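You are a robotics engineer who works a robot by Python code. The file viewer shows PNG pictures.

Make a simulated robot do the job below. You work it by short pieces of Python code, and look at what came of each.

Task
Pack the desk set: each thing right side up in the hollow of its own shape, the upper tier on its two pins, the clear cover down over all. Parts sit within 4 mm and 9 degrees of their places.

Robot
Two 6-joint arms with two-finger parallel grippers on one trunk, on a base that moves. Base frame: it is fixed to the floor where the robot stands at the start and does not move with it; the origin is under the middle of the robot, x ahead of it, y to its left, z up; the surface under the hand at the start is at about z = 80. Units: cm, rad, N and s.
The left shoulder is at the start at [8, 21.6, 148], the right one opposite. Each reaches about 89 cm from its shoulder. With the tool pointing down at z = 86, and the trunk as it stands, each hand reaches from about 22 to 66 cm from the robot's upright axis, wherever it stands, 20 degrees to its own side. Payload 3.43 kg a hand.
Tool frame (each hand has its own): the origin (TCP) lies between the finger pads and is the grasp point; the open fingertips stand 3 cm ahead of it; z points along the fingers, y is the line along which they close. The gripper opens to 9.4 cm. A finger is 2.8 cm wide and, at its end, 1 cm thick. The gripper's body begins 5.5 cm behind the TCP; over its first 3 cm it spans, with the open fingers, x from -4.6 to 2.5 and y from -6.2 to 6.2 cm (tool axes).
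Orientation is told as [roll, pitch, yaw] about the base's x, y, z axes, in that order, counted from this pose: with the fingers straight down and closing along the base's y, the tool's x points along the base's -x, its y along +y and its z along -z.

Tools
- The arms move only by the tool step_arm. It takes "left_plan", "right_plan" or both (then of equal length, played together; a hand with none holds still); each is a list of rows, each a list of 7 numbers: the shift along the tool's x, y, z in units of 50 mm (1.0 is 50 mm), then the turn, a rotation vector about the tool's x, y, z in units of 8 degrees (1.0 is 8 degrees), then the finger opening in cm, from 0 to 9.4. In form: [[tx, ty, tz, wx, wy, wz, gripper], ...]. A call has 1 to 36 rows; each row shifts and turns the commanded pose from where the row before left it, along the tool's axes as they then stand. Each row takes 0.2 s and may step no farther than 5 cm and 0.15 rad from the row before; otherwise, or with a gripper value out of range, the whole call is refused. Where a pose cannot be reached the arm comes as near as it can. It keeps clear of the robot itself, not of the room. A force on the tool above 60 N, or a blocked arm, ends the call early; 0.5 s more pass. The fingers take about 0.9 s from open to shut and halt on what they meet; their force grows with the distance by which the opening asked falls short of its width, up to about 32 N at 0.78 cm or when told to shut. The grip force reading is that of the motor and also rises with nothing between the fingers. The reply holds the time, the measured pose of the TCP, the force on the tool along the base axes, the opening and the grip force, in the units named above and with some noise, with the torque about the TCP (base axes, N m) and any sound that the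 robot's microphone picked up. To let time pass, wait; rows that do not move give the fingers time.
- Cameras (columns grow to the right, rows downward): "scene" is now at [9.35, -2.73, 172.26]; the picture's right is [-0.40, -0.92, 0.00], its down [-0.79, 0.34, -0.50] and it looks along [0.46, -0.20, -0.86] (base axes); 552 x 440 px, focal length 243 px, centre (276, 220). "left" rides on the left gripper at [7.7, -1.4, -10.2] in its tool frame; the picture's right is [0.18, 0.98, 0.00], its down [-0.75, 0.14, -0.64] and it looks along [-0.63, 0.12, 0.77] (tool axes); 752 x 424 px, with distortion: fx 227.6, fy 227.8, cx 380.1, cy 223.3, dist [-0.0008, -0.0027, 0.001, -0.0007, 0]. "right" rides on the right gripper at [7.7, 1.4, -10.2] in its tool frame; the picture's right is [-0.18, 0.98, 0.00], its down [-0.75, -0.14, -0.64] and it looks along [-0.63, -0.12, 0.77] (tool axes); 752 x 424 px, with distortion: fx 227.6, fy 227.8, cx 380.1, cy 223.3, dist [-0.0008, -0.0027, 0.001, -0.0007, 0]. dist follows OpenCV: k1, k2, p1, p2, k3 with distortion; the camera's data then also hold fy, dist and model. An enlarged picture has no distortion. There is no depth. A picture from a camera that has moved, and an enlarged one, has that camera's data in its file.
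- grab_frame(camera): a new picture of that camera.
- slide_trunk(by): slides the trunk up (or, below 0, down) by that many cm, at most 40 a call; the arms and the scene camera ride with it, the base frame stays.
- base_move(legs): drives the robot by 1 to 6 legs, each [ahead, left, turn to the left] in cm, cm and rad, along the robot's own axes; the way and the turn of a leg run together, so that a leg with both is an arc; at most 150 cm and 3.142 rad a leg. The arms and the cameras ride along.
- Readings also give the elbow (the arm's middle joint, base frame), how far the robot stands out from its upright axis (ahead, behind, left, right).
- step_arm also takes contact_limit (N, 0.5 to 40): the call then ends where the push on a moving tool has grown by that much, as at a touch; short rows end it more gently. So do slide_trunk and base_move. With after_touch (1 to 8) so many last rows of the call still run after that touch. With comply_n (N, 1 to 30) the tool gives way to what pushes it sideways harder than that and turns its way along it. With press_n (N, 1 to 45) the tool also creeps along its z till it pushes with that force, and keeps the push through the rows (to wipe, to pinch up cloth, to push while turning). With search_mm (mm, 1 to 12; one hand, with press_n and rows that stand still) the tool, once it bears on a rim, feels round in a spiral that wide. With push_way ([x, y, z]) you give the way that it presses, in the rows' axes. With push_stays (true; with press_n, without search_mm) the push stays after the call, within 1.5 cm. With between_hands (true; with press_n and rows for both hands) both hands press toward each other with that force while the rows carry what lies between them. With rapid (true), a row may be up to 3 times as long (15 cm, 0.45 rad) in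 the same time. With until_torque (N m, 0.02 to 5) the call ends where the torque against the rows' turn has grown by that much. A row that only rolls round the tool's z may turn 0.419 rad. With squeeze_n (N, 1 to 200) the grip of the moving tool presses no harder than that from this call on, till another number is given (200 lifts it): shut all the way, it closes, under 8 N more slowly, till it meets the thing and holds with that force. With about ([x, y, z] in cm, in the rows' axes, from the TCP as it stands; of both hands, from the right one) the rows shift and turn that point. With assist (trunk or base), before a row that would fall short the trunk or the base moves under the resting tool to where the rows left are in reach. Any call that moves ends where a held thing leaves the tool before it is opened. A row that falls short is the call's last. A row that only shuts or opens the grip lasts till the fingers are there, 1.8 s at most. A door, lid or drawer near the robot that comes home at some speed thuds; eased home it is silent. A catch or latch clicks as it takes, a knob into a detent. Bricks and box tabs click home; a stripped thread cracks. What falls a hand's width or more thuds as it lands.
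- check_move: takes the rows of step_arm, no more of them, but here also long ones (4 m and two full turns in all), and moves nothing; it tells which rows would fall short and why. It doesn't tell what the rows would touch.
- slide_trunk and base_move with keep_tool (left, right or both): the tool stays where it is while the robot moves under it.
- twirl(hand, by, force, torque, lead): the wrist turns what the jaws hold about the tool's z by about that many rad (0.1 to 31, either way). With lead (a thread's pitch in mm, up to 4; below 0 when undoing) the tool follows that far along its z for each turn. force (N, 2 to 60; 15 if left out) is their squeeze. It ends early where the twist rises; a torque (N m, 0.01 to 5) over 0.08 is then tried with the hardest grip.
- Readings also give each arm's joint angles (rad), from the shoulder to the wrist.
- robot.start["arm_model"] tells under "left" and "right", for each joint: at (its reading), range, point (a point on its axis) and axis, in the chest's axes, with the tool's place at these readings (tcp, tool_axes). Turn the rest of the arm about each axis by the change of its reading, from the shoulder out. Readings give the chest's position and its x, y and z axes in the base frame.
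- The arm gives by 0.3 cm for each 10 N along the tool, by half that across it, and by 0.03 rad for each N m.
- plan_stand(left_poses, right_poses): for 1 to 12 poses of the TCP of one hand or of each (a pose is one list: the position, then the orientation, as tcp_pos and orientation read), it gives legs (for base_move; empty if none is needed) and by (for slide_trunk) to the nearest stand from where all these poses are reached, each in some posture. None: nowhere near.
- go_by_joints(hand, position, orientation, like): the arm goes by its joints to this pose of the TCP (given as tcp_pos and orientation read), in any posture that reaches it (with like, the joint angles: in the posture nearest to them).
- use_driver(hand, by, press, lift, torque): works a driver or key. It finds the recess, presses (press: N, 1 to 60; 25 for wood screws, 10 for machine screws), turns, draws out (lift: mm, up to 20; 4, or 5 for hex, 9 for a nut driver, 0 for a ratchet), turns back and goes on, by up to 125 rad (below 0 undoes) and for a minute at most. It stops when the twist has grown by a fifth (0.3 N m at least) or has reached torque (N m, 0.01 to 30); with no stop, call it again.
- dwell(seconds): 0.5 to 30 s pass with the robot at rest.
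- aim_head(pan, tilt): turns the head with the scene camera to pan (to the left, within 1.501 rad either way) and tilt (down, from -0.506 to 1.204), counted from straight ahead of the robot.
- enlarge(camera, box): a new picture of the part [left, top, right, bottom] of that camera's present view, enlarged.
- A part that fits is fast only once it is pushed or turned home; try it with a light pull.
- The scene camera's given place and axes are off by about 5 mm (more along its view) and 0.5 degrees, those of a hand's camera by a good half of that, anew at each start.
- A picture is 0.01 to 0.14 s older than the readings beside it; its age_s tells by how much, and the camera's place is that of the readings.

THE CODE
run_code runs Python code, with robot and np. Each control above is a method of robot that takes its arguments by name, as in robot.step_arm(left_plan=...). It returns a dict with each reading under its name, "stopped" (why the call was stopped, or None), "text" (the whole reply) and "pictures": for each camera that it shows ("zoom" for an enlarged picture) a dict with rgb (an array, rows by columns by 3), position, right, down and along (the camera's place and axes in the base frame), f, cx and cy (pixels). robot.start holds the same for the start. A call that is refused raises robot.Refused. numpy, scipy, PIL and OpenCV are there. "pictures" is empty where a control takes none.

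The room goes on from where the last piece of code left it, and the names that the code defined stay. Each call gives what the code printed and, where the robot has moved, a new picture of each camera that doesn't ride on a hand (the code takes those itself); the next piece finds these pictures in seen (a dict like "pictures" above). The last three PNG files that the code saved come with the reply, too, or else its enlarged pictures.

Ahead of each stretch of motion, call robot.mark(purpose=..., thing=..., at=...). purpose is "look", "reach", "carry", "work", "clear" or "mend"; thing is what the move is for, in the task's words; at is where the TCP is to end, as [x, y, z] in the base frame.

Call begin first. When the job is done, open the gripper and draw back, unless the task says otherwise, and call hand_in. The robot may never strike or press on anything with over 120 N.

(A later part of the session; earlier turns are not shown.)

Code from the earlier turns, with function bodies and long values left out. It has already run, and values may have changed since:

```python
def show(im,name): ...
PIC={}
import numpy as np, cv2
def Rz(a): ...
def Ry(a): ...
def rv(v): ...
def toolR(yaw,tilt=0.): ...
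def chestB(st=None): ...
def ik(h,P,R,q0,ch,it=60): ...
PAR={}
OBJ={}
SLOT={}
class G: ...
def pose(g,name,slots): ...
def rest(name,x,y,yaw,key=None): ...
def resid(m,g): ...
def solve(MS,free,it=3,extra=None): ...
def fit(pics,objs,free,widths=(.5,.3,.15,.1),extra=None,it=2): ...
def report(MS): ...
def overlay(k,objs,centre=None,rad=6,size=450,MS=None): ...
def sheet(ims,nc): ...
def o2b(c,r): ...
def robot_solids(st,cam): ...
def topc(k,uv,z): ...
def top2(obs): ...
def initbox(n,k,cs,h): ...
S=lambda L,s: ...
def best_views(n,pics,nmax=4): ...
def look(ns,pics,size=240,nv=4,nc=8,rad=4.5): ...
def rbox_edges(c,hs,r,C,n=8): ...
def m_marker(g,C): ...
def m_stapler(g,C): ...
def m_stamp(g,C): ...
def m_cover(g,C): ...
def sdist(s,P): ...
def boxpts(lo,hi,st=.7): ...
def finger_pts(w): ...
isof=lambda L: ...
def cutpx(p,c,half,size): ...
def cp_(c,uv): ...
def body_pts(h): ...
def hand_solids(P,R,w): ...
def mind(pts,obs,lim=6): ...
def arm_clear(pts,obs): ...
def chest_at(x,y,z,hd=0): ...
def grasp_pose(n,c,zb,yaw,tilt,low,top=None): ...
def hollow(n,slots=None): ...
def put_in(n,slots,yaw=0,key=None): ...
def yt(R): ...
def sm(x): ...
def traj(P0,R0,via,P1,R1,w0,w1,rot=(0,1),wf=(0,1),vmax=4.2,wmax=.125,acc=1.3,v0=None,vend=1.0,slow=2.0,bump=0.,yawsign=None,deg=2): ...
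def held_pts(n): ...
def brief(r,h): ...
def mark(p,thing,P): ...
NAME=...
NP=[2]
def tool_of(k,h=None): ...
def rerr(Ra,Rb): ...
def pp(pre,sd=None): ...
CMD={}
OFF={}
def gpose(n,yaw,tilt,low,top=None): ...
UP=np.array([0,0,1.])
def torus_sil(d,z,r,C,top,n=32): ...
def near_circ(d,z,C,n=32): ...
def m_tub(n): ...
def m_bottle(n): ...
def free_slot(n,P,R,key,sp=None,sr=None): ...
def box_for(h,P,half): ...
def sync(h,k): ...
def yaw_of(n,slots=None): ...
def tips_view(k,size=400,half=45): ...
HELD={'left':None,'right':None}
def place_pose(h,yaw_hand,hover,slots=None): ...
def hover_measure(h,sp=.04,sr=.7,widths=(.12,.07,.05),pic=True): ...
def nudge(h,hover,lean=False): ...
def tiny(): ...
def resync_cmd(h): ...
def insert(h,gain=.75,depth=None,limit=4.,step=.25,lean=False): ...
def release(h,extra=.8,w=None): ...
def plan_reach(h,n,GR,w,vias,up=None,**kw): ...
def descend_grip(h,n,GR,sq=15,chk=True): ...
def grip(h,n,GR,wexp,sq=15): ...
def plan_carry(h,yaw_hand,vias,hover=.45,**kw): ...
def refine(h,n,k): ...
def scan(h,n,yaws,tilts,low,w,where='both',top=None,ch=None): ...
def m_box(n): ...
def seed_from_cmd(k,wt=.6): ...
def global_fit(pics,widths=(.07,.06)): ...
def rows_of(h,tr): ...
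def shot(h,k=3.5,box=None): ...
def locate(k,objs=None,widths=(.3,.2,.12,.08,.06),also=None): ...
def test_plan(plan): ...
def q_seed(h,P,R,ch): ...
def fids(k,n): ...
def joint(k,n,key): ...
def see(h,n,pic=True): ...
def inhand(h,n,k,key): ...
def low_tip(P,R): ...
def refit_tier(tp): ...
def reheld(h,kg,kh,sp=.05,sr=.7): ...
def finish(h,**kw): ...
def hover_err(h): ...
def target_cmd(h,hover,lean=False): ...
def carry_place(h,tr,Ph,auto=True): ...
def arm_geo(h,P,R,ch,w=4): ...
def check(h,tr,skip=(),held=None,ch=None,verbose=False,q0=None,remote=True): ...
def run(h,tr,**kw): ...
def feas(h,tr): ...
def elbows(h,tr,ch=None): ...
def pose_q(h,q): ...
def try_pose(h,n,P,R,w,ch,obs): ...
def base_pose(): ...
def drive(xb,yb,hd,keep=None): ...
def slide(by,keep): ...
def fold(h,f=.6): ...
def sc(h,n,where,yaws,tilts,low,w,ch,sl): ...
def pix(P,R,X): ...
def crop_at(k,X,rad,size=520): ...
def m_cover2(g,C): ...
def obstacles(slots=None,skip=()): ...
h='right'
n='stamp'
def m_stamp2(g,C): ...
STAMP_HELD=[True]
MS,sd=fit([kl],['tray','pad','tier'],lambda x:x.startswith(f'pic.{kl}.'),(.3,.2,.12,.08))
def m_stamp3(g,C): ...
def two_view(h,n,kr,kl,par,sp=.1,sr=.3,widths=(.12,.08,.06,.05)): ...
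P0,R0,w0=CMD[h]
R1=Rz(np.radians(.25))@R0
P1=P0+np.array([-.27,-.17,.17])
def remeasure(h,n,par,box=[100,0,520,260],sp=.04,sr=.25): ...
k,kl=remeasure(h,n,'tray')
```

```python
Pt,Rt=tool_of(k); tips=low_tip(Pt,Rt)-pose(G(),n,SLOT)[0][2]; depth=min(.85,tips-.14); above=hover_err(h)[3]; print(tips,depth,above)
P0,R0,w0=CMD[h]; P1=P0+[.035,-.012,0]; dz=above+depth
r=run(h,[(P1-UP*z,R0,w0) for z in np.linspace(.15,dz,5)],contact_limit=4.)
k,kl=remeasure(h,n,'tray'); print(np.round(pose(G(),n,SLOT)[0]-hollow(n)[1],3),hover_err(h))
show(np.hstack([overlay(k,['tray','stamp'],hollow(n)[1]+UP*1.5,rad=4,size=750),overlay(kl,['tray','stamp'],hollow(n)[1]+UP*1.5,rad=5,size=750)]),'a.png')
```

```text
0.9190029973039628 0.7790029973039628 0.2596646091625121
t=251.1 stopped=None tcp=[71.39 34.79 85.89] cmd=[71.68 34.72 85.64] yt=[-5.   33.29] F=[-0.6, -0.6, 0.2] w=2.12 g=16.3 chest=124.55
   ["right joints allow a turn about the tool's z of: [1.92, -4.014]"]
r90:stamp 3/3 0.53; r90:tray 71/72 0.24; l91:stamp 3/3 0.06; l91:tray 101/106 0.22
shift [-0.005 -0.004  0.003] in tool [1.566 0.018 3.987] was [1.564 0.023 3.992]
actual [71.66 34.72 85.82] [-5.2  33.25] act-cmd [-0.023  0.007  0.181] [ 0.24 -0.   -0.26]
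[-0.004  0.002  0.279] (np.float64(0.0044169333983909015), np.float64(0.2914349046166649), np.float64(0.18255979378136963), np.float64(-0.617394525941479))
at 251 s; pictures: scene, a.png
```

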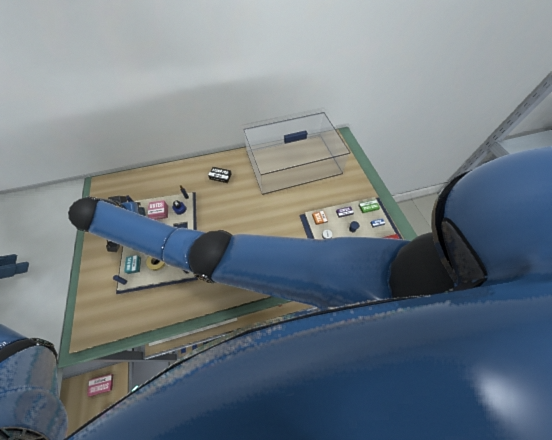

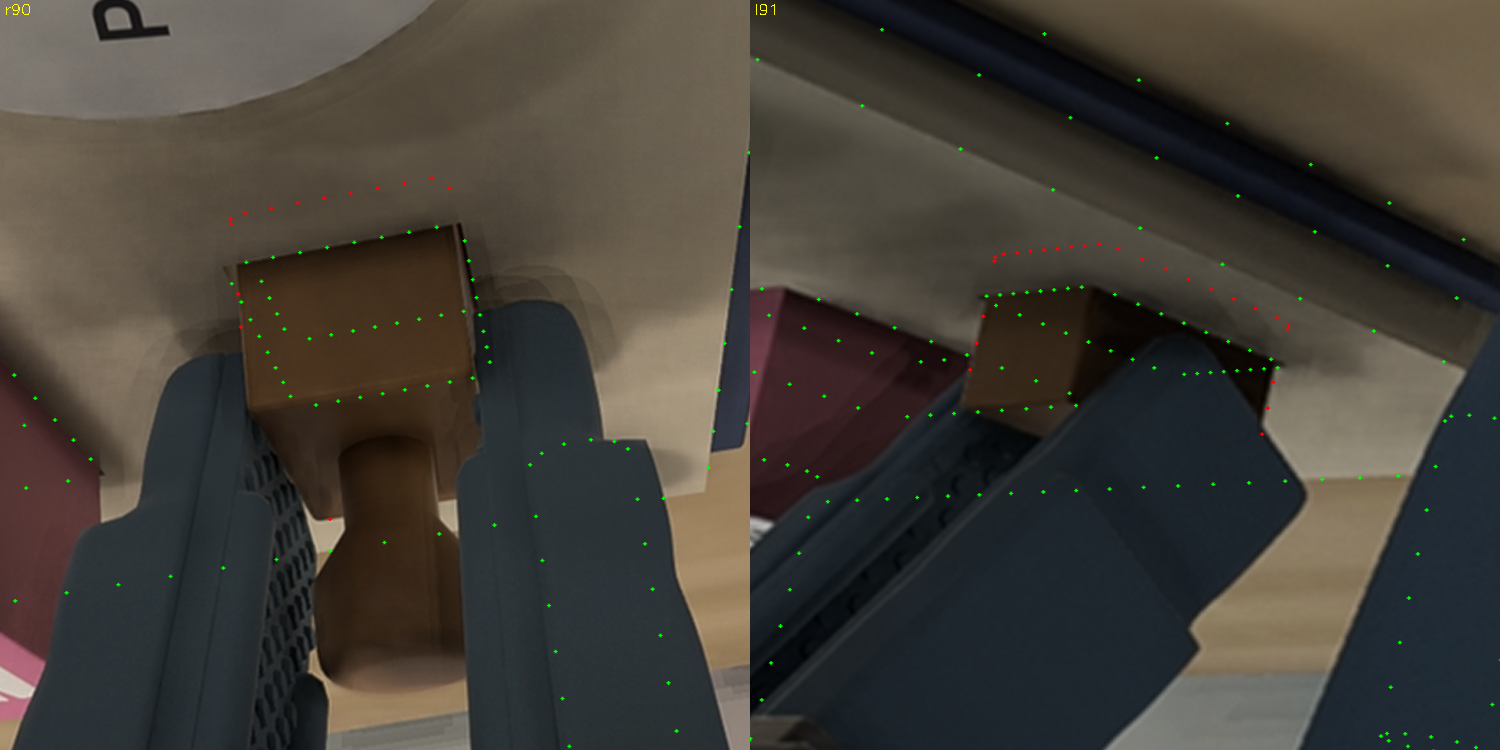

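```python
P0,R0,w0=CMD[h]; run(h,[(P0-UP*.17,R0,w0)],contact_limit=4.); release(h,.6)
mark('clear',NAME['stamp'],CMD[h][0]+UP*8.5); slide(8.5,None)
n='pad'; GR=dict(yaw=yaw_of('pad')+180,tilt=9,low=1.08)
k=shot(h); locate(k); sync(h,k); show(overlay(k,[m for m in SLOT if m!='cover'],None,size=1600),'a.png')
scan(h,'pad',[GR['yaw']],[9],1.08,4.4,'pick'); scan(h,'pad',[-4.9],[9],1.08,4.4,'place')
for bump in (0,4,8):
    tr,Pg=plan_reach(h,n,GR,4.4+.9,[('w',76,26,95),('w',81,13,94),('b',0,.3,2.2)],rot=(0,.85),vmax=4.4,wmax=.145,bump=bump,v0=1.5)
    try: q=check(h,tr,verbose=True); print('ok',bump); break
    except Exception as e: print('fail',bump,e)
```

```text
t=251.7 stopped=None tcp=[71.38 34.72 85.64] cmd=[71.68 34.72 85.47] yt=[-5.   33.29] F=[0.5, -0.1, 1.0] w=2.12 g=15.8 chest=124.55
   ["right joints allow a turn about the tool's z of: [1.92, -4.014]"]
t=252.4 stopped=None tcp=[71.41 34.75 85.59] cmd=[71.68 34.72 85.47] yt=[-5.06 33.18] F=[0.1, 0.3, -0.3] w=2.69 g=0.0 chest=124.55
   ["right joints allow a turn about the tool's z of: [1.92, -4.014]"]
t=254.1 stopped=None tcp=[60.59 64.12 97.91] cmd=[60.93 63.73 98.  ] yt=[-41.93  37.01] F=[-0.1, -0.3, -0.1] w=3.74 g=0.0 chest=132.9
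t=254.1 stopped=None tcp=[71.37 34.69 93.96] cmd=[71.68 34.72 93.97] yt=[-5.06 33.18] F=[0.1, -0.3, 0.0] w=2.69 g=0.1 chest=132.9
r92:tray 146/150 0.17; r92:pad 52/53 0.24
actual [71.63 34.64 93.93] [-5.2 33.2] act-cmd [-0.054 -0.08  -0.035] [-0.23  0.08 -0.26]
pick  59.35231626016301 9 OK  ext 67.0 mg 0.60(j3) chest 0.75 q1 0.85 fing (6, '-') body (1.85, 'cover') arm (9.4, 'wall')
place -4.9 9 OK  ext 59.3 mg 0.33(j5) chest 0.32 q1 0.51 fing (0.78, 'fluid') body (3.76, 'tray') arm (11.3, 'tray')
0 [72. 34. 94.] [-5. 33.] 2.7 ik=-0.0- mg=0.66j3 ext=1.7- fing=4.59stamp body=6- arm=17.6tray other=16.34arm
1 [72.7 32.5 94.2] [-4. 33.] 2.7 ik=-0.0- mg=0.67j5 ext=2.5- fing=4.73stamp body=6- arm=17.1tray other=18.04arm
2 [73.6 30.6 94.3] [-0. 32.] 2.7 ik=-0.0- mg=0.64j5 ext=3.8- fing=5.12stamp body=6- arm=16.7tray other=20.63arm
3 [74.7 28.3 94.5] [ 5. 29.] 2.7 ik=-0.0- mg=0.62j5 ext=5.1- fing=5.88notes body=6- arm=16.9tray other=23.75arm
4 [75.6 26.3 94.6] [12. 27.] 2.9 ik=-0.0- mg=0.59j5 ext=6.1- fing=4.76tray body=6- arm=17.7tray other=24-
5 [76.4 24.4 94.6] [18. 25.] 3.3 ik=-0.0- mg=0.56j5 ext=6.5- fing=3.5tray body=6- arm=18.7tray other=24-
6 [77.2 22.6 94.6] [25. 22.] 3.6 ik=-0.0- mg=0.53j5 ext=6.6- fing=3.23tray body=6- arm=19.3tray other=24-
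7 [77.9 20.8 94.6] [31. 20.] 3.9 ik=-0.0- mg=0.5j5 ext=6.4- fing=3.62tray body=6- arm=18.4wall other=24-
8 [78.6 19.  94.4] [38. 17.] 4.3 ik=-0.0- mg=0.46j5 ext=6.0- fing=2.57tray body=6- arm=16.6wall other=24-
9 [79.4 17.  94.2] [45. 15.] 4.6 ik=-0.0- mg=0.43j5 ext=5.4- fing=2.17tray body=6- arm=14.8wall other=24-
10 [80.1 14.9 93.8] [51. 12.] 5.1 ik=-0.0- mg=0.41j5 ext=4.8- fing=3.09tray body=6- arm=13.1wall other=24-
11 [81.1 12.4 93. ] [56. 10.] 5.3 ik=-0.0- mg=0.4j5 ext=4.0- fing=4.6tray body=6- arm=11.4wall other=24-
12 [81.9  9.6 91.3] [59.  9.] 5.3 ik=-0.0- mg=0.43j5 ext=3.3- fing=5.1pad body=6- arm=10.2wall other=24-
13 [82.5  7.8 89.4] [59.  9.] 5.3 ik=-0.0- mg=0.49j5 ext=2.8- fing=3.21pad body=5.36cover arm=9.7wall other=24-
14 [82.6  7.  87.9] [59.  9.] 5.3 ik=-0.0- mg=0.53j5 ext=2.3- fing=1.79pad body=3.67cover arm=9.5wall other=24-
15 [82.7  6.9 87.2] [59.  9.] 5.3 ik=-0.0- mg=0.56j5 ext=2.1- fing=1.17pad body=2.97cover arm=9.5wall other=24-
16 rows; ik -0.0 -@0 | mg 0.4 j5@11 | ext 1.7 -@0 | fing 1.17 pad@15 | body 2.97 cover@15 | arm 9.5 wall@14 | other 16.34 arm@0
ok 0
at 254 s; pictures: scene, a.png
```

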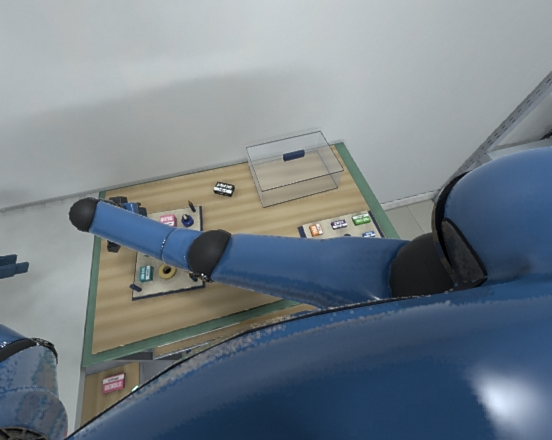

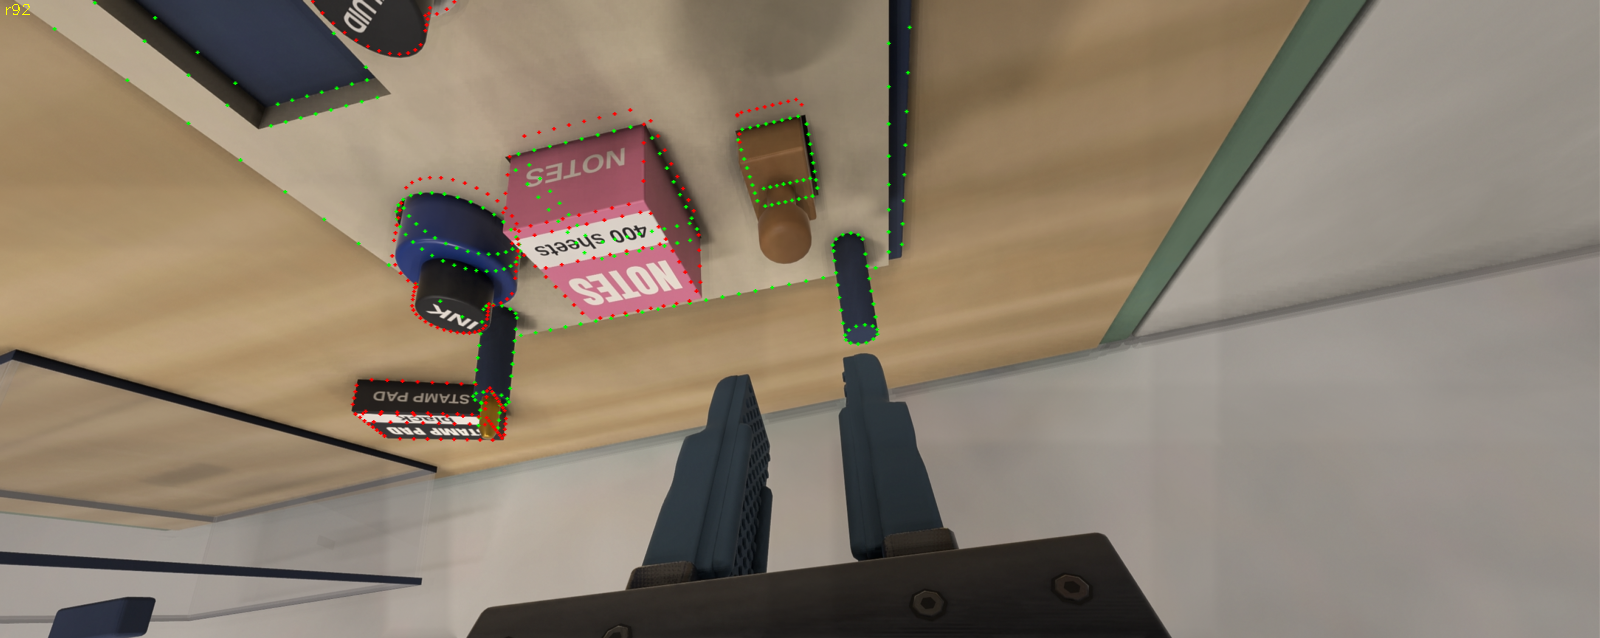

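```python
tr,Pg=plan_reach(h,n,GR,4.4+.9,[('w',77,26,95.3),('w',82,14,95),('b',0,.3,2.4)],rot=(0,.85),vmax=4.4,wmax=.145,v0=1.5)
check(h,tr); mark('reach',NAME[n],Pg); run(h,tr); USECOVER=True; kk=see(h,n,True)
```

```text
16 rows; ik -0.0 -@0 | mg 0.43 j5@10 | ext 1.6 -@0 | fing 1.17 pad@15 | body 2.97 cover@15 | arm 9.5 wall@13 | other 16.33 arm@0
t=257.8 stopped=None tcp=[82.45  6.5  87.55] cmd=[82.73  6.96 87.22] yt=[59.4   9.05] F=[-0.4, 0.1, 0.3] w=5.28 g=0.0 chest=132.9
   ["right joints allow a turn about the tool's z of: [3.665, -2.269]"]
r93:tray 129/132 0.39; r93:cover 19/26 0.58; r93:pad 60/65 0.46
 pad vs before [0.005 0.101 0.   ] [0.   0.   0.27]
actual [82.76  6.76 87.3 ] [59.56  9.06] act-cmd [ 0.031 -0.197  0.079] [ 0.06 -0.01  0.2 ]
at 258 s; pictures: scene, a.png
```

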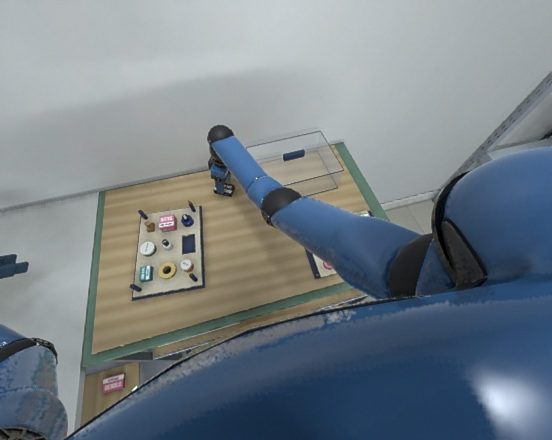

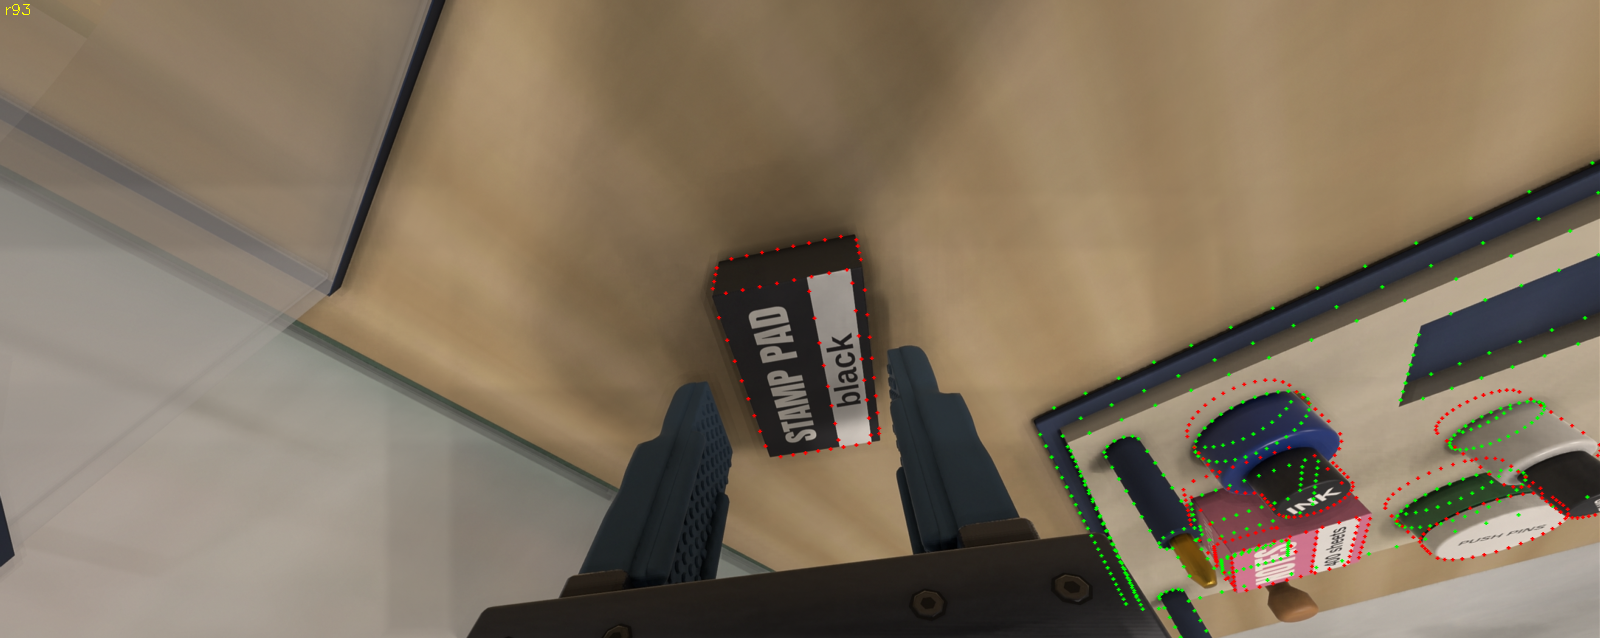

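```python
kl=shot('left',3.5,[40,0,560,300]); ks=shot('scene',4,[115,115,385,310])
for k_ in (kl,ks): MS,sd=fit([k_],['tray','tier','cover'],lambda x:x.startswith(f'pic.{k_}.'),(.4,.25,.15,.1,.07)); report(MS)
P0_,R0_=pose(G(),'tray',SLOT); old=SLOT['tray']; y0=yaw_of('tray'); rest('tray',P0_[0],P0_[1],y0,'tray@1')
for k_ in (kk,kl,ks): PIC[k_]['slots']['tray']=SLOT['tray']; PIC[k_]['slots']['pad']=('rest','pad@0')
MS,sd=fit([kk,kl,ks],['tray','tier','cover','pad'],lambda x:x.startswith('tray@1.') or any(x.startswith(f'pic.{k_}.') for k_ in(kk,kl,ks)),(.12,.08,.06)); report(MS)
print('tray moved',pose(G(),'tray',SLOT)[0]-P0_,yaw_of('tray')-y0); 
show(overlay(kl,list(SLOT),None,size=1500),'a.png')
```

```text
l94:tray 307/316 0.26; l94:tier 137/137 0.13; l94:cover 166/166 0.09
s95:tray 479/486 0.19; s95:tier 48/48 0.46; s95:cover 246/247 0.14
r93:tray 129/132 0.16; r93:cover 14/26 0.43; r93:pad 60/65 0.44; l94:tray 303/314 0.25; l94:tier 137/137 0.14; l94:cover 162/162 0.09; l94:pad 57/62 0.25; s95:tray 479/486 0.19; s95:tier 48/48 0.44; s95:cover 246/247 0.14; s95:pad 42/51 0.17
tray moved [ 0.01166433 -0.00934698  0.        ] -0.004995772974009327
at 258 s; pictures: a.png
```

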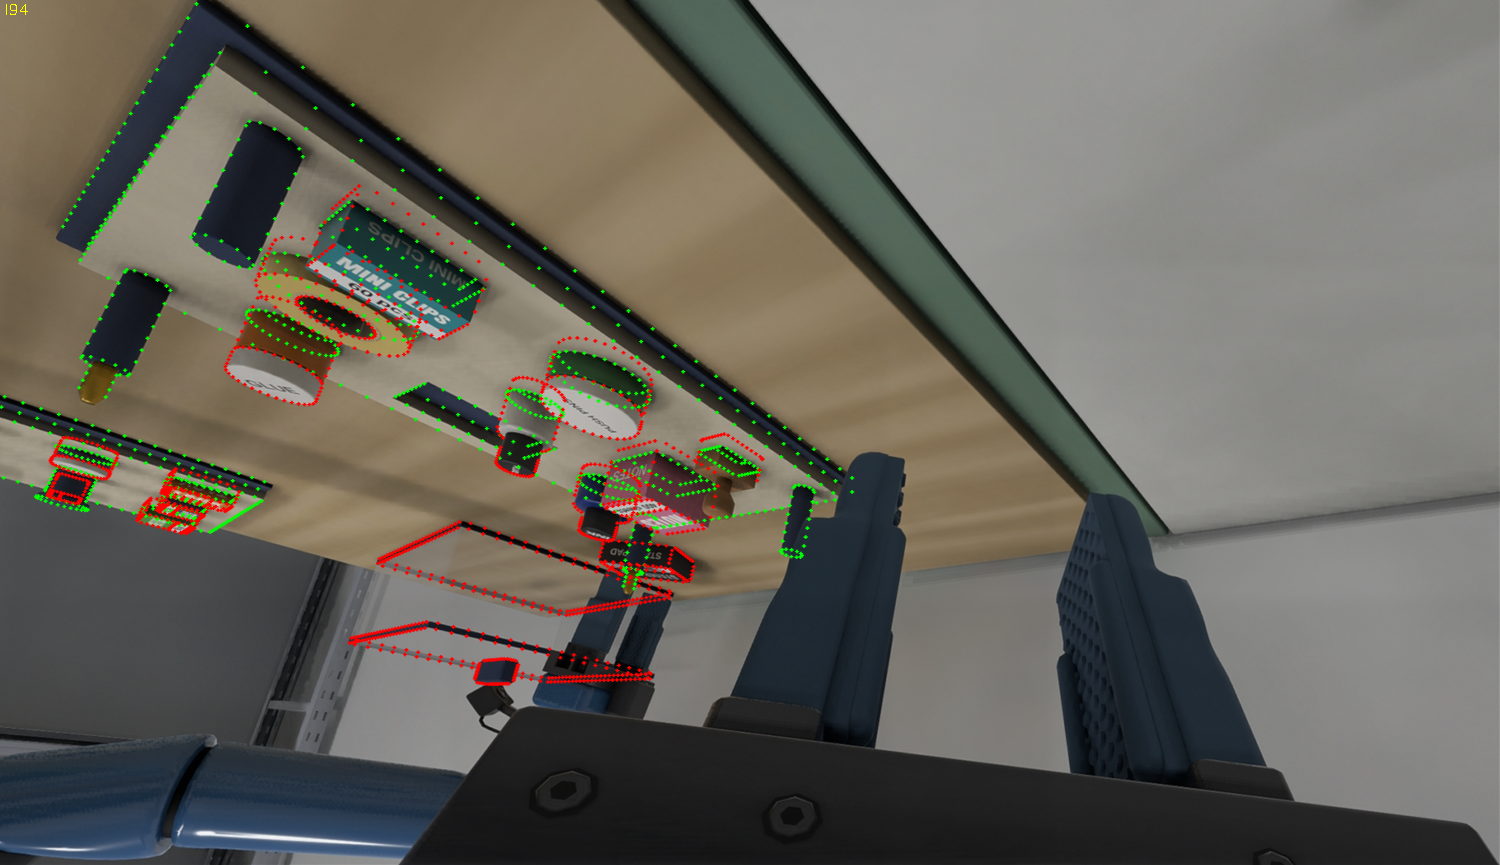

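```python
SLOT['tray']=old; SLOT['pad']=('rest','pad@0')
for k_ in (kk,kl,ks): PIC[k_]['slots']['tray']=old
ks_=[x for x in PIC if PIC[x]['slots'].get('pad')==('rest','pad@0') and x not in('r82','r83','r84','r85','r86')]
MS,sd=fit(ks_,['pad'],lambda x:x.split('.')[0] in('pad','pad@0'),(.08,.06)); print({a:round(float(v),3) for a,v in PAR.items() if a.startswith('pad.') or a.startswith('pad@0')})
MS,sd=fit([kk],['tray','pad'],lambda x:x.startswith(f'pic.{kk}.'),(.08,.06,.05)); report(MS); sync(h,kk)
GR=dict(yaw=yaw_of('pad')+180,tilt=9,low=1.1)
USECOVER=False; kg=grip(h,n,GR,4.4); refine(h,n,kg)
for bump in (0,4,8):
    tr,Ph=plan_carry(h,-4.9,[('a',0,0,1.5),('a',-.3,.6,4.5),('w',77,9.5,92),('w',67,16,92.5),('b',.5,-.6,4.5),('b',0,0,1.2)],hover=.5,vmax=4.4,bump=bump,rot=(.15,.85))
    try: check(h,tr,held=HELD[h],verbose=True); print('ok',bump); break
    except Exception as e: print('fail',bump)
```

```text
{'pad.a': 6.984, 'pad.b': 4.379, 'pad.h': 2.17, 'pad@0.x': 82.842, 'pad@0.y': 7.163, 'pad@0.yaw': -120.618}
r93:tray 130/132 0.22; r93:pad 60/65 0.08
actual [82.72  6.63 87.39] [59.36  9.02] act-cmd [-0.006 -0.326  0.168] [-0.01 -0.07  0.  ]
3 rows; ik -0.0 -@0 | mg 0.58 j5@0 | ext 1.2 -@2 | fing 1.1 table@2 | body 1.85 cover@2 | arm 9.4 wall@0 | other 24 -@0
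t=260.0 stopped=None tcp=[82.59  6.82 85.29] cmd=[82.7   7.24 84.97] yt=[59.4   8.94] F=[-0.2, 0.4, 1.4] w=4.35 g=12.8 chest=132.97
   ["right joints allow a turn about the tool's z of: [3.665, -2.269]"]
r96:tray 95/96 0.19; r96:pad 48/55 0.08
 moved by [-0.072 -0.085  0.   ] [ 0.    0.   -0.15]
actual [82.7   6.91 85.17] [59.25  9.01] act-cmd [-0.007 -0.333  0.198] [-0.02 -0.05 -0.13]
 in tool [0.496 0.025 4.287] yaw rel -180.01 tips above its bottom 1.13
l94:pad 57/62 0.23; s95:pad 42/51 0.17; r96:pad 48/55 0.08
{'pad.a': 6.985, 'pad.b': 4.381, 'pad.h': 2.169}
 in tool [0.496 0.025 4.287]
0 [82.7  6.9 85.9] [59.  9.] 4.3 ik=-0.0- mg=0.61j5 ext=1.5- fing=1.83table body=2.11cover arm=9.4wall other=24- held=0.7table
1 [82.6  7.  87. ] [59.  9.] 4.3 ik=-0.0- mg=0.57j5 ext=2.0- fing=2.97table body=2.92cover arm=9.5wall other=24- held=1.84table
2 [82.3  7.4 88.9] [59.  9.] 4.3 ik=-0.0- mg=0.49j5 ext=2.9- fing=4.89table body=4.73cover arm=9.8wall other=24- held=3.76table
3 [80.3  8.1 90.6] [59.  9.] 4.3 ik=-0.0- mg=0.38j5 ext=5.0- fing=6- body=6- arm=11.9wall other=24- held=5.46table
4 [78.   9.  91.6] [54.  9.] 4.3 ik=-0.0- mg=0.3j5 ext=7.3- fing=6- body=6- arm=14.4wall other=24- held=6.0tray
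5 [76.1  9.9 92. ] [48.  9.] 4.3 ik=-0.0- mg=0.27j5 ext=8.8- fing=5.63tray body=6- arm=15.5cover other=24- held=4.81tray
6 [74.6 10.8 92.2] [41.  9.] 4.3 ik=-0.0- mg=0.24j5 ext=9.9- fing=4.99tray body=6- arm=16.3cover other=24- held=3.98tray
7 [73.1 11.7 92.4] [35.  9.] 4.3 ik=-0.0- mg=0.22j5 ext=10.8- fing=4.67tray body=6- arm=17.2cover other=24- held=3.46tray
8 [71.8 12.5 92.5] [28.  9.] 4.3 ik=-0.0- mg=0.2j5 ext=11.6- fing=4.68tray body=6- arm=17.1table other=24- held=3.23tray
9 [70.5 13.4 92.5] [22.  9.] 4.3 ik=-0.0- mg=0.19j5 ext=12.2- fing=4.96tray body=6- arm=16.8table other=24- held=3.29tray
10 [69.2 14.4 92.5] [15.  9.] 4.3 ik=-0.0- mg=0.17j5 ext=12.6- fing=4.91ink body=6- arm=16.5table other=24- held=3.64tray
11 [67.8 15.6 92.5] [9. 9.] 4.3 ik=-0.0- mg=0.16j5 ext=12.9- fing=4.62ink body=6- arm=16.4table other=24- held=3.41ink
12 [66.4 17.  92.4] [2. 9.] 4.3 ik=-0.0- mg=0.15j5 ext=12.9- fing=4.54ink body=6- arm=16.3table other=24- held=2.85ink
13 [65.  19.  92.1] [-3.  9.] 4.3 ik=-0.0- mg=0.15j5 ext=12.4- fing=4.82ink body=6- arm=16.5table other=24- held=2.57ink
14 [63.6 21.3 91.3] [-5.  9.] 4.3 ik=-0.0- mg=0.17j5 ext=11.5- fing=4.07fluid body=6- arm=15.4tray other=23.01arm held=3.18ink
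15 [63.  22.2 89.7] [-5.  9.] 4.3 ik=-0.0- mg=0.22j5 ext=10.7- fing=2.73fluid body=6- arm=14.1tray other=22.22arm held=3.18tray
16 [62.9 22.3 88.7] [-5.  9.] 4.3 ik=-0.0- mg=0.24j5 ext=10.3- fing=2.17fluid body=6- arm=13.5tray other=22.23arm held=2.16tray
17 [62.8 22.4 87.8] [-5.  9.] 4.3 ik=-0.0- mg=0.27j5 ext=9.9- fing=1.77fluid body=5.89tray arm=12.9tray other=22.32arm held=1.29tray
18 [62.8 22.4 87.2] [-5.  9.] 4.3 ik=-0.0- mg=0.29j5 ext=9.6- fing=1.67fluid body=5.24tray arm=12.5tray other=22.44arm held=0.62tray
19 rows; ik -0.0 -@0 | mg 0.15 j5@12 | ext 1.5 -@0 | fing 1.67 fluid@18 | body 2.11 cover@0 | arm 9.4 wall@0 | other 22.22 arm@15 | held 0.62 tray@18
  held: [0.7, 1.84, 3.76, 5.46, 6.0, 4.81, 3.98, 3.46, 3.23, 3.29, 3.64, 3.41, 2.85, 2.57, 3.18, 3.18, 2.16, 1.29, 0.62]
ok 0
at 260 s; pictures: scene, g.png
```

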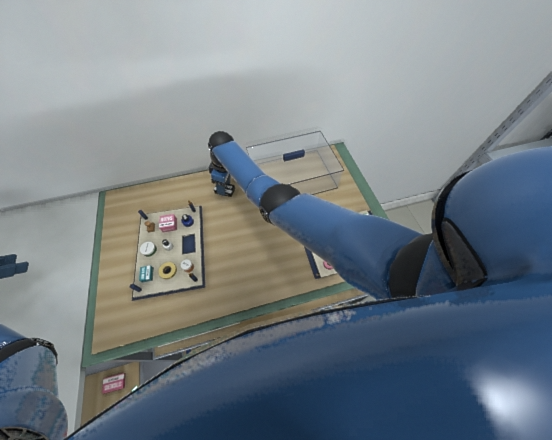

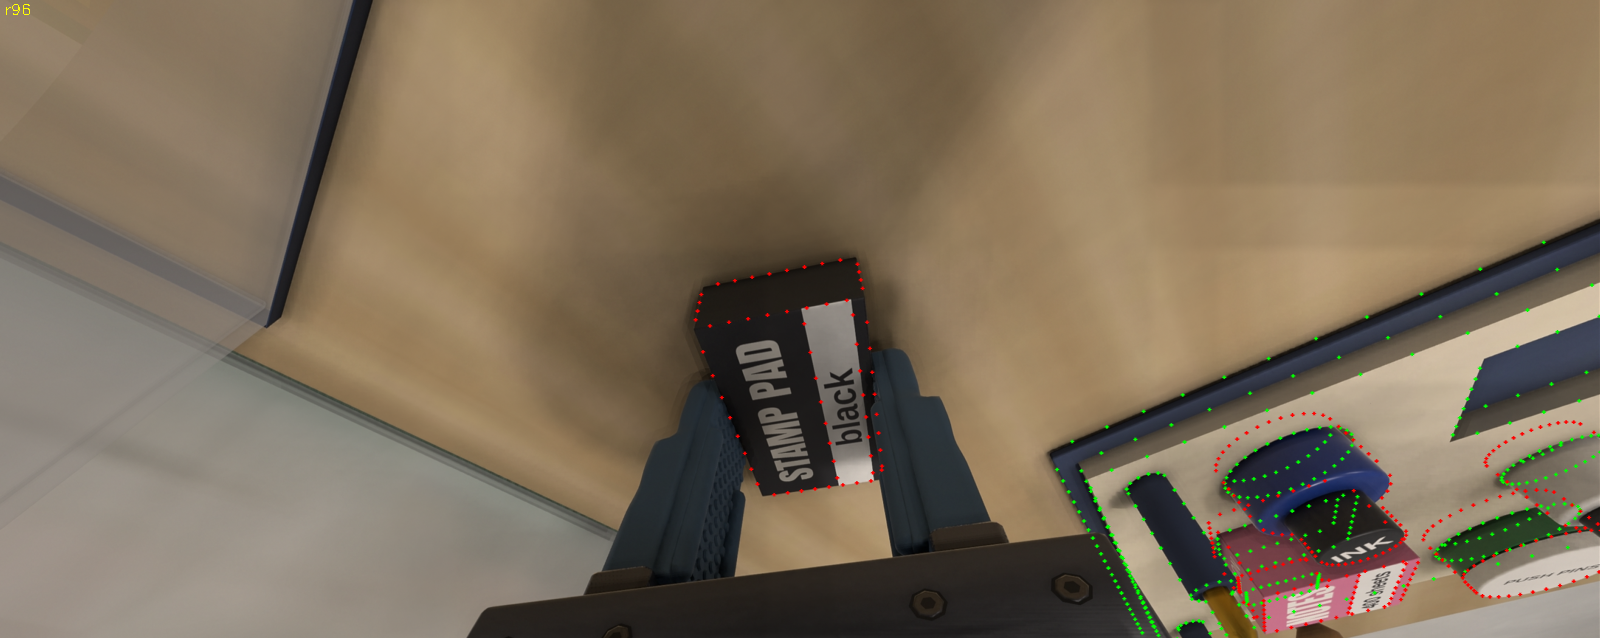

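```python
mark('carry',NAME[n],Ph-UP*1.3); r=run(h,tr+[tr[-1]]); assert r['stopped'] is None
k=hover_measure(h); print(hover_err(h))
```

```text
t=264.2 stopped=None tcp=[62.51 22.9  87.08] cmd=[62.78 22.77 86.98] yt=[-4.61  9.22] F=[-0.1, -0.3, 0.1] w=4.34 g=15.7 chest=132.97
   ["right joints allow a turn about the tool's z of: [2.094, -3.84]"]
r97:tray 77/82 0.09
 held resid 0.31 -> r97:pad 50/54 0.14
 slip(tool) [ 0.001 -0.002  0.002] [-0.01775067 -0.09886242  0.00333688]
actual [62.71 22.83 87.07] [-4.64  9.22] act-cmd [-0.066  0.066  0.093] [-0.23 -0.19  0.29]
 pad bottom - hollow floor [-0.049  0.181  1.409] above rim 0.512 yaw err 0.3 lean [-0.29  0.22]
(np.float64(0.18758582394909354), np.float64(0.2955730648407382), np.float64(0.3652641846817005), np.float64(0.5119099066069583))
at 264 s; pictures: scene, a.png
```

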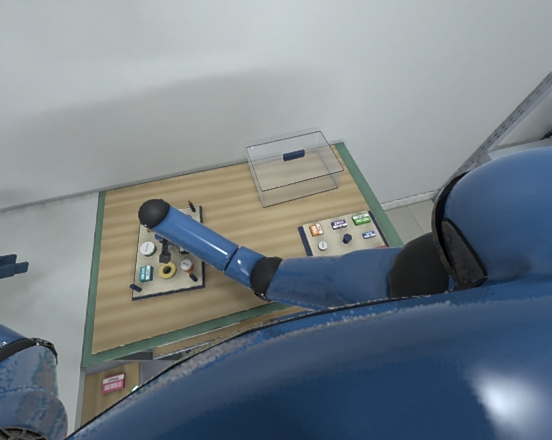

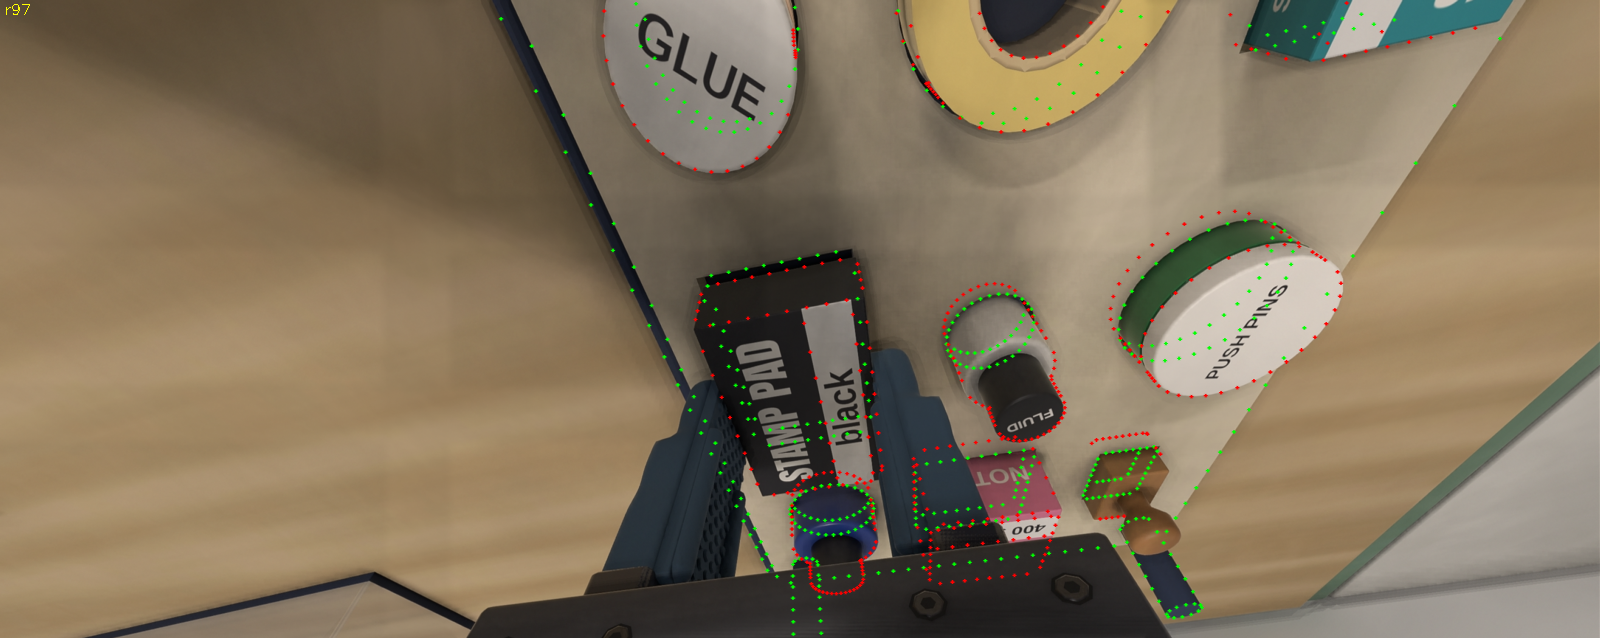

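```python
r=nudge(h,.2); k=hover_measure(h,pic=False); tiny(); print(hover_err(h))
```

```text
t=265.0 stopped=None tcp=[62.57 22.76 86.85] cmd=[62.83 22.59 86.67] yt=[-5.05  9.22] F=[-0.3, 0.3, -0.3] w=4.34 g=15.5 chest=132.97
   ["right joints allow a turn about the tool's z of: [2.094, -3.84]"]
r98:tray 73/74 0.10
 held resid 0.13 -> r98:pad 49/53 0.14
 slip(tool) [ 0.002  0.006 -0.004] [-0.09043943 -0.01075072  0.07553232]
actual [62.74 22.59 86.82] [-5.13  9.23] act-cmd [-0.084 -0.     0.153] [-0.19 -0.21 -0.12]
 pad bottom - hollow floor [-0.018 -0.059  1.161] above rim 0.264 yaw err -0.26 lean [-0.33  0.09]
(np.float64(0.061231067602219184), np.float64(0.2557019460843435), np.float64(0.3421050924751779), np.float64(0.2642722219121072))
at 265 s; pictures: scene, t.png
```

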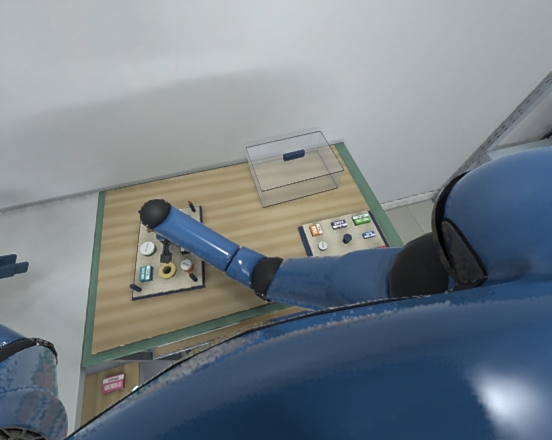

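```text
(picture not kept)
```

```python
P0,R0,w0=CMD[h]; P1=P0+[.012,.05,0]; R1=Rz(np.radians(.12))@R0; dz=.264+.86
r=run(h,[(P1-UP*z,R1,w0) for z in (.06,.25,.55,.85,dz)],contact_limit=4.); k=hover_measure(h,sp=.06,sr=1.)
```

```text
t=266.3 stopped=None tcp=[62.65 22.64 85.76] cmd=[62.84 22.64 85.54] yt=[-5.05  9.22] F=[0.0, -0.5, 0.5] w=4.34 g=15.8 chest=132.97
   ["right joints allow a turn about the tool's z of: [2.094, -3.84]"]
r99:tray 69/69 0.10
 held resid 0.14 -> r99:pad 39/44 0.13
 slip(tool) [-0.003  0.001  0.002] [-0.02374147 -0.00824293 -0.01638281]
actual [62.78 22.63 85.73] [-5.15  9.2 ] act-cmd [-0.056 -0.009  0.194] [-0.19 -0.18 -0.26]
 pad bottom - hollow floor [ 0.022 -0.017  0.076] above rim -0.821 yaw err -0.25 lean [-0.31  0.07]
at 266 s; pictures: scene, a.png
```

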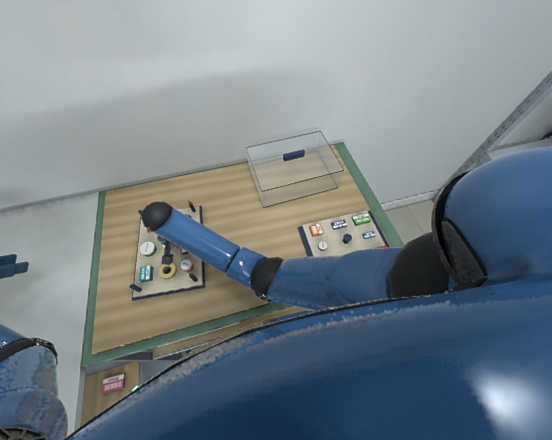

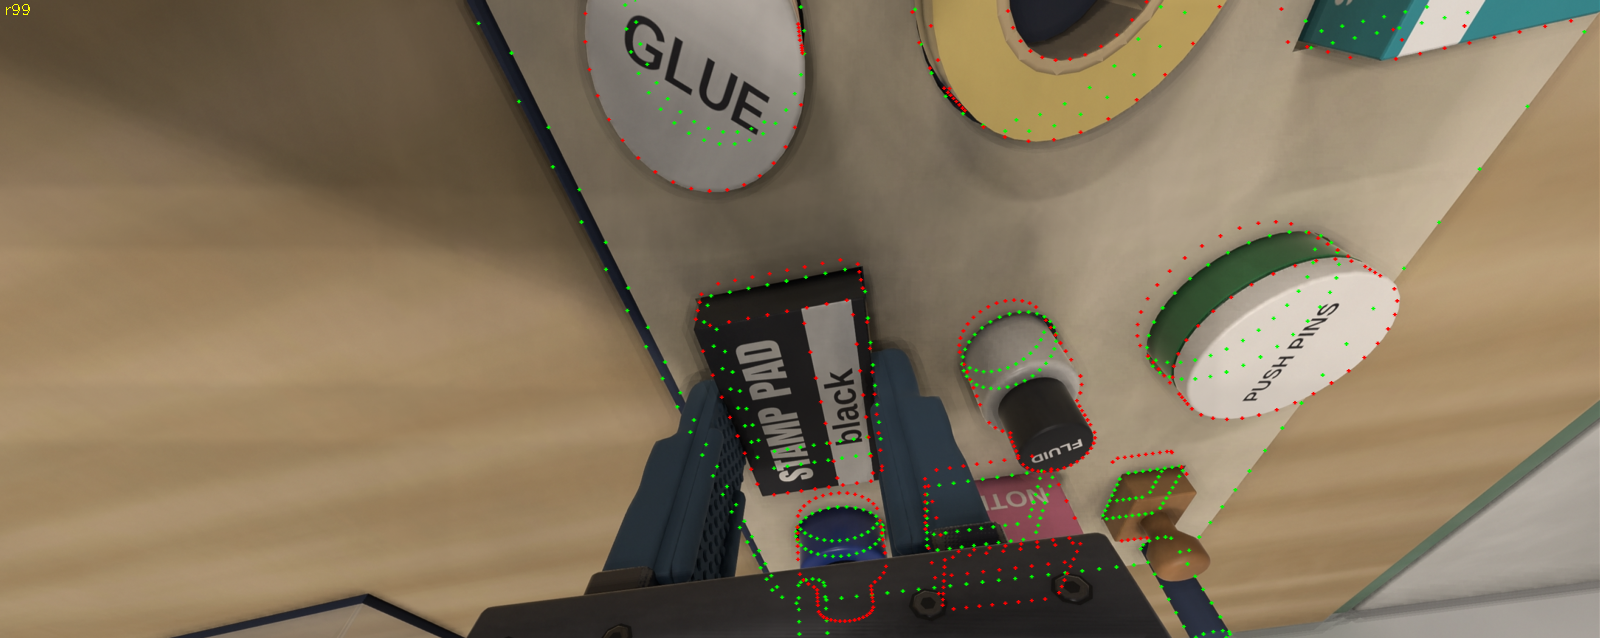

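```python
print({k:round(float(v),3) for k,v in PAR.items() if k.startswith('tier.') or k.startswith('tier@') or k.startswith('tray.') and k.count('.')==1})
c0,Rc=chestB(); hd=np.arctan2(Rc[1,0],Rc[0,0]); sl=dict(SLOT); put_in('pad',sl,0,'pad@tmp'); obs=obstacles(sl)
Pti,Rti=pose(G(),'tier',SLOT); Ptr,Rtr=pose(G(),'tray',SLOT); print(Pti,Ptr)
def knob_pose(c,yaw,tilt,ahead=.9):
    R=toolR(yaw,tilt); return c+UP*(PAR['tier.kh']-.15 if PAR['tier.kh']>4 else 4.04)-R[:,2]*ahead,R
def tp(P,R,z):
    ch=chest_at(c0[0],c0[1],z,hd); q,e,mg,pts=ik('right',P,R,q_seed('right',P,R,ch),ch); lim=np.interp(q[1],[.5,.75,1.0,1.3],[1.0,.96,.91,.85])
    return f"{'OK' if e<.02 else 'NO'} ext {np.linalg.norm(pts[5]-pts[1]):.1f} mg {mg.min():.2f}(j{mg.argmin()}) ch {q[0]+lim:.2f} elb {np.round(pts[3]).astype(int).tolist()}"
for yw in (-1,-20,-40):
  for t in (10,18,25):
    print(yw,t,'pick138',tp(*knob_pose(Pti,yw,t),138),'| mid149',tp(*knob_pose(np.array([53,-5,93.]),yw+40,t),149),'| place149',tp(*knob_pose(Ptr+UP*6,yw+86,t),149))
```

```text
{'tier@0.x': 49.688, 'tier@0.y': -29.173, 'tier@0.yaw': -91.087, 'tray.t': 0.491, 'tray.d': 0.897, 'tray.L': 29.623, 'tray.W': 20.618, 'tray.L2': 31.167, 'tray.W2': 22.125, 'tray.ph': 5.987, 'tray.pd': 1.376, 'tray.pu': 13.008, 'tray.pv': 8.506, 'tray.nd': 0.738, 'tray.nh': 8.0, 'tier.t': 0.395, 'tier.d': 0.798, 'tier.L': 24.817, 'tier.W': 19.447, 'tier.L2': 28.409, 'tier.kd': 2.758, 'tier.kh': 4.186, 'tier.ku': 0.003, 'tier.kv': 0.005, 'tier.hu': 13.023, 'tier.hv': -8.517, 'tier.hd': 0.894, 'tier.tack.u': -8.502, 'tier.tack.v': 6.41, 'tier.tack.a': 4.065, 'tier.tack.b': 4.072, 'tier.rings.u': -8.503, 'tier.rings.v': 0.006, 'tier.rings.a': 3.059, 'tier.rings.b': 0.0, 'tier.washi.u': -8.502, 'tier.washi.v': -6.399, 'tier.washi.a': 3.654, 'tier.washi.b':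 0.0, 'tier.staples.u': -0.0, 'tier.staples.v': 6.408, 'tier.staples.a': 5.169, 'tier.staples.b': 2.767, 'tier.flags.u': 8.505, 'tier.flags.v': 6.397, 'tier.flags.a': 5.973, 'tier.flags.b': 3.544, 'tier.marker.u': 0.001, 'tier.marker.v': -6.4, 'tier.marker.a': 8.973, 'tier.marker.b': 2.376, 'tier.eraser.u': 8.503, 'tier.eraser.v': 0.004, 'tier.eraser.a': 4.177, 'tier.eraser.b': 1.976, 'tier.stapler.u': 8.5, 'tier.stapler.v': -6.4, 'tier.stapler.a': 6.572, 'tier.stapler.b': 2.577, 'tier.ks': 2.188, 'tier.kt': 0.3}
[ 49.68798272 -29.17335628  80.85722229] [63.51085429 29.02018888 80.85722229]
-1 10 pick138 OK ext 41.5 mg 0.35(j5) ch 1.68 elb [19, -13, 102] | mid149 OK ext 41.7 mg 0.31(j5) ch 0.84 elb [20, -17, 113] | place149 OK ext 68.1 mg 0.39(j3) ch 0.29 elb [43, 5, 126]
-1 18 pick138 OK ext 40.6 mg 0.47(j3) ch 1.74 elb [17, -11, 102] | mid149 OK ext 40.5 mg 0.47(j3) ch 0.88 elb [17, -17, 113] | place149 OK ext 66.6 mg 0.64(j3) ch 0.35 elb [41, 2, 122]
-1 25 pick138 OK ext 40.2 mg 0.46(j3) ch 1.80 elb [15, -9, 103] | mid149 OK ext 40.0 mg 0.45(j3) ch 0.93 elb [15, -17, 114] | place149 OK ext 65.7 mg 0.75(j3) ch 0.39 elb [40, 0, 121]
-20 10 pick138 OK ext 41.3 mg 0.37(j5) ch 1.63 elb [18, -13, 102] | mid149 OK ext 41.6 mg 0.33(j5) ch 0.80 elb [20, -17, 113] | place149 OK ext 67.6 mg 0.50(j3) ch 0.28 elb [42, 4, 125]
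-20 18 pick138 OK ext 40.1 mg 0.45(j3) ch 1.65 elb [16, -11, 103] | mid149 OK ext 40.2 mg 0.46(j3) ch 0.80 elb [17, -18, 113] | place149 OK ext 65.7 mg 0.75(j3) ch 0.32 elb [40, 1, 121]
-20 25 pick138 OK ext 39.6 mg 0.43(j3) ch 1.67 elb [14, -10, 103] | mid149 OK ext 39.6 mg 0.43(j3) ch 0.80 elb [14, -19, 114] | place149 OK ext 64.4 mg 0.87(j3) ch 0.35 elb [38, -1, 119]
-40 10 pick138 OK ext 41.3 mg 0.37(j5) ch 1.58 elb [18, -13, 102] | mid149 OK ext 41.7 mg 0.31(j5) ch 0.75 elb [20, -17, 113] | place149 OK ext 67.4 mg 0.53(j3) ch 0.26 elb [41, 4, 124]
-40 18 pick138 OK ext 40.2 mg 0.46(j3) ch 1.55 elb [15, -12, 103] | mid149 OK ext 40.5 mg 0.47(j3) ch 0.71 elb [18, -18, 113] | place149 OK ext 65.4 mg 0.78(j3) ch 0.28 elb [39, 1, 121]
-40 25 pick138 OK ext 39.7 mg 0.44(j3) ch 1.52 elb [13, -11, 103] | mid149 OK ext 40.0 mg 0.45(j3) ch 0.66 elb [16, -19, 114] | place149 OK ext 64.0 mg 0.90(j3) ch 0.29 elb [37, -1, 119]
at 266 s; pictures: none, as the robot has not moved
```

```python
P0,R0,w0=CMD[h]
def ask(poses,z):
    """poses given for trunk height z, asked with the trunk as it stands"""
    dz=chestB()[0][2]-z; tr=[(P+UP*dz,R,3.5) for P,R in poses]
    return robot.check_move(**{h+'_plan':rows_of(h,tr)})['text'][:170]
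for z in (138,142):
 for yw in (-1,-20,-40):
  for t in (5,10,15,20):
    P,R=knob_pose(Pti,yw,t)
    print(z,yw,t,ask([(P0+UP*8+UP*(z-133),R0),(np.array([60,-5,92.]),toolR((yw-5)/2,max(t,12))),(P+UP*5,R),(P,R)],z))
```

```text
138 -1 5 every row is in reach
138 -1 10 every row is in reach
138 -1 15 right hand would fall short: row 3, 4 (row 3: the arm would meet the robot's body; short by 2.5 cm and 0.0 rad; the last pose is in reach with the trunk moved by -10.0 cm
138 -1 20 right hand would fall short: row 3, 4 (row 3: the arm would meet the robot's body; short by 6.2 cm and 0.0 rad; the last pose is in reach with the trunk moved by -15.0 cm
138 -20 5 every row is in reach
138 -20 10 every row is in reach
138 -20 15 right hand would fall short: row 3, 4 (row 3: the arm would meet the robot's body; short by 1.8 cm and 0.017 rad; the last pose is in reach with the trunk moved by -10.0 
138 -20 20 right hand would fall short: row 3, 4 (row 3: the arm would meet the robot's body; short by 4.4 cm and 0.017 rad; the last pose is in reach with the trunk moved by -15.0 
138 -40 5 every row is in reach
138 -40 10 every row is in reach
138 -40 15 right hand would fall short: row 4 (row 4: the arm would meet the robot's body; short by 3.9 cm and 0.0 rad; the last pose is in reach with the trunk moved by -5.0 cm; wi
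138 -40 20 right hand would fall short: row 3, 4 (row 3: the arm would meet the robot's body; short by 1.6 cm and 0.017 rad; the last pose is in reach with the trunk moved by -10.0 
142 -1 5 every row is in reach
142 -1 10 right hand would fall short: row 4 (row 4: the arm would meet the robot's body; short by 2.2 cm and 0.0 rad; another posture of the arm reaches the last pose; with assist
142 -1 15 right hand would fall short: row 3, 4 (row 3: the arm would meet the robot's body; short by 4.1 cm and 0.0 rad; the last pose is in reach with the trunk moved by -15.0 cm
142 -1 20 right hand would fall short: row 3, 4 (row 3: the arm would meet the robot's body; short by 6.9 cm and 0.0 rad; the last pose is in reach with the trunk moved by 15.0 cm;
142 -20 5 every row is in reach
142 -20 10 right hand would fall short: row 4 (row 4: the arm would meet the robot's body; short by 2.0 cm and 0.0 rad; another posture of the arm reaches the last pose; with assist
142 -20 15 right hand would fall short: row 3, 4 (row 3: the arm would meet the robot's body; short by 3.1 cm and 0.017 rad; the last pose is in reach with the trunk moved by -15.0 
142 -20 20 right hand would fall short: row 3, 4 (row 3: the arm would meet the robot's body; short by 5.1 cm and 0.017 rad; the last pose is in reach with the trunk moved by 15.0 c
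142 -40 5 every row is in reach
142 -40 10 every row is in reach
142 -40 15 right hand would fall short: row 3, 4 (row 3: the arm would meet the robot's body; short by 0.8 cm and 0.017 rad; the last pose is in reach with the trunk moved by -10.0 
142 -40 20 right hand would fall short: row 3, 4 (row 3: the arm would meet the robot's body; short by 2.3 cm and 0.035 rad; the last pose is in reach with the trunk moved by -15.0
at 266 s; pictures: scene
```

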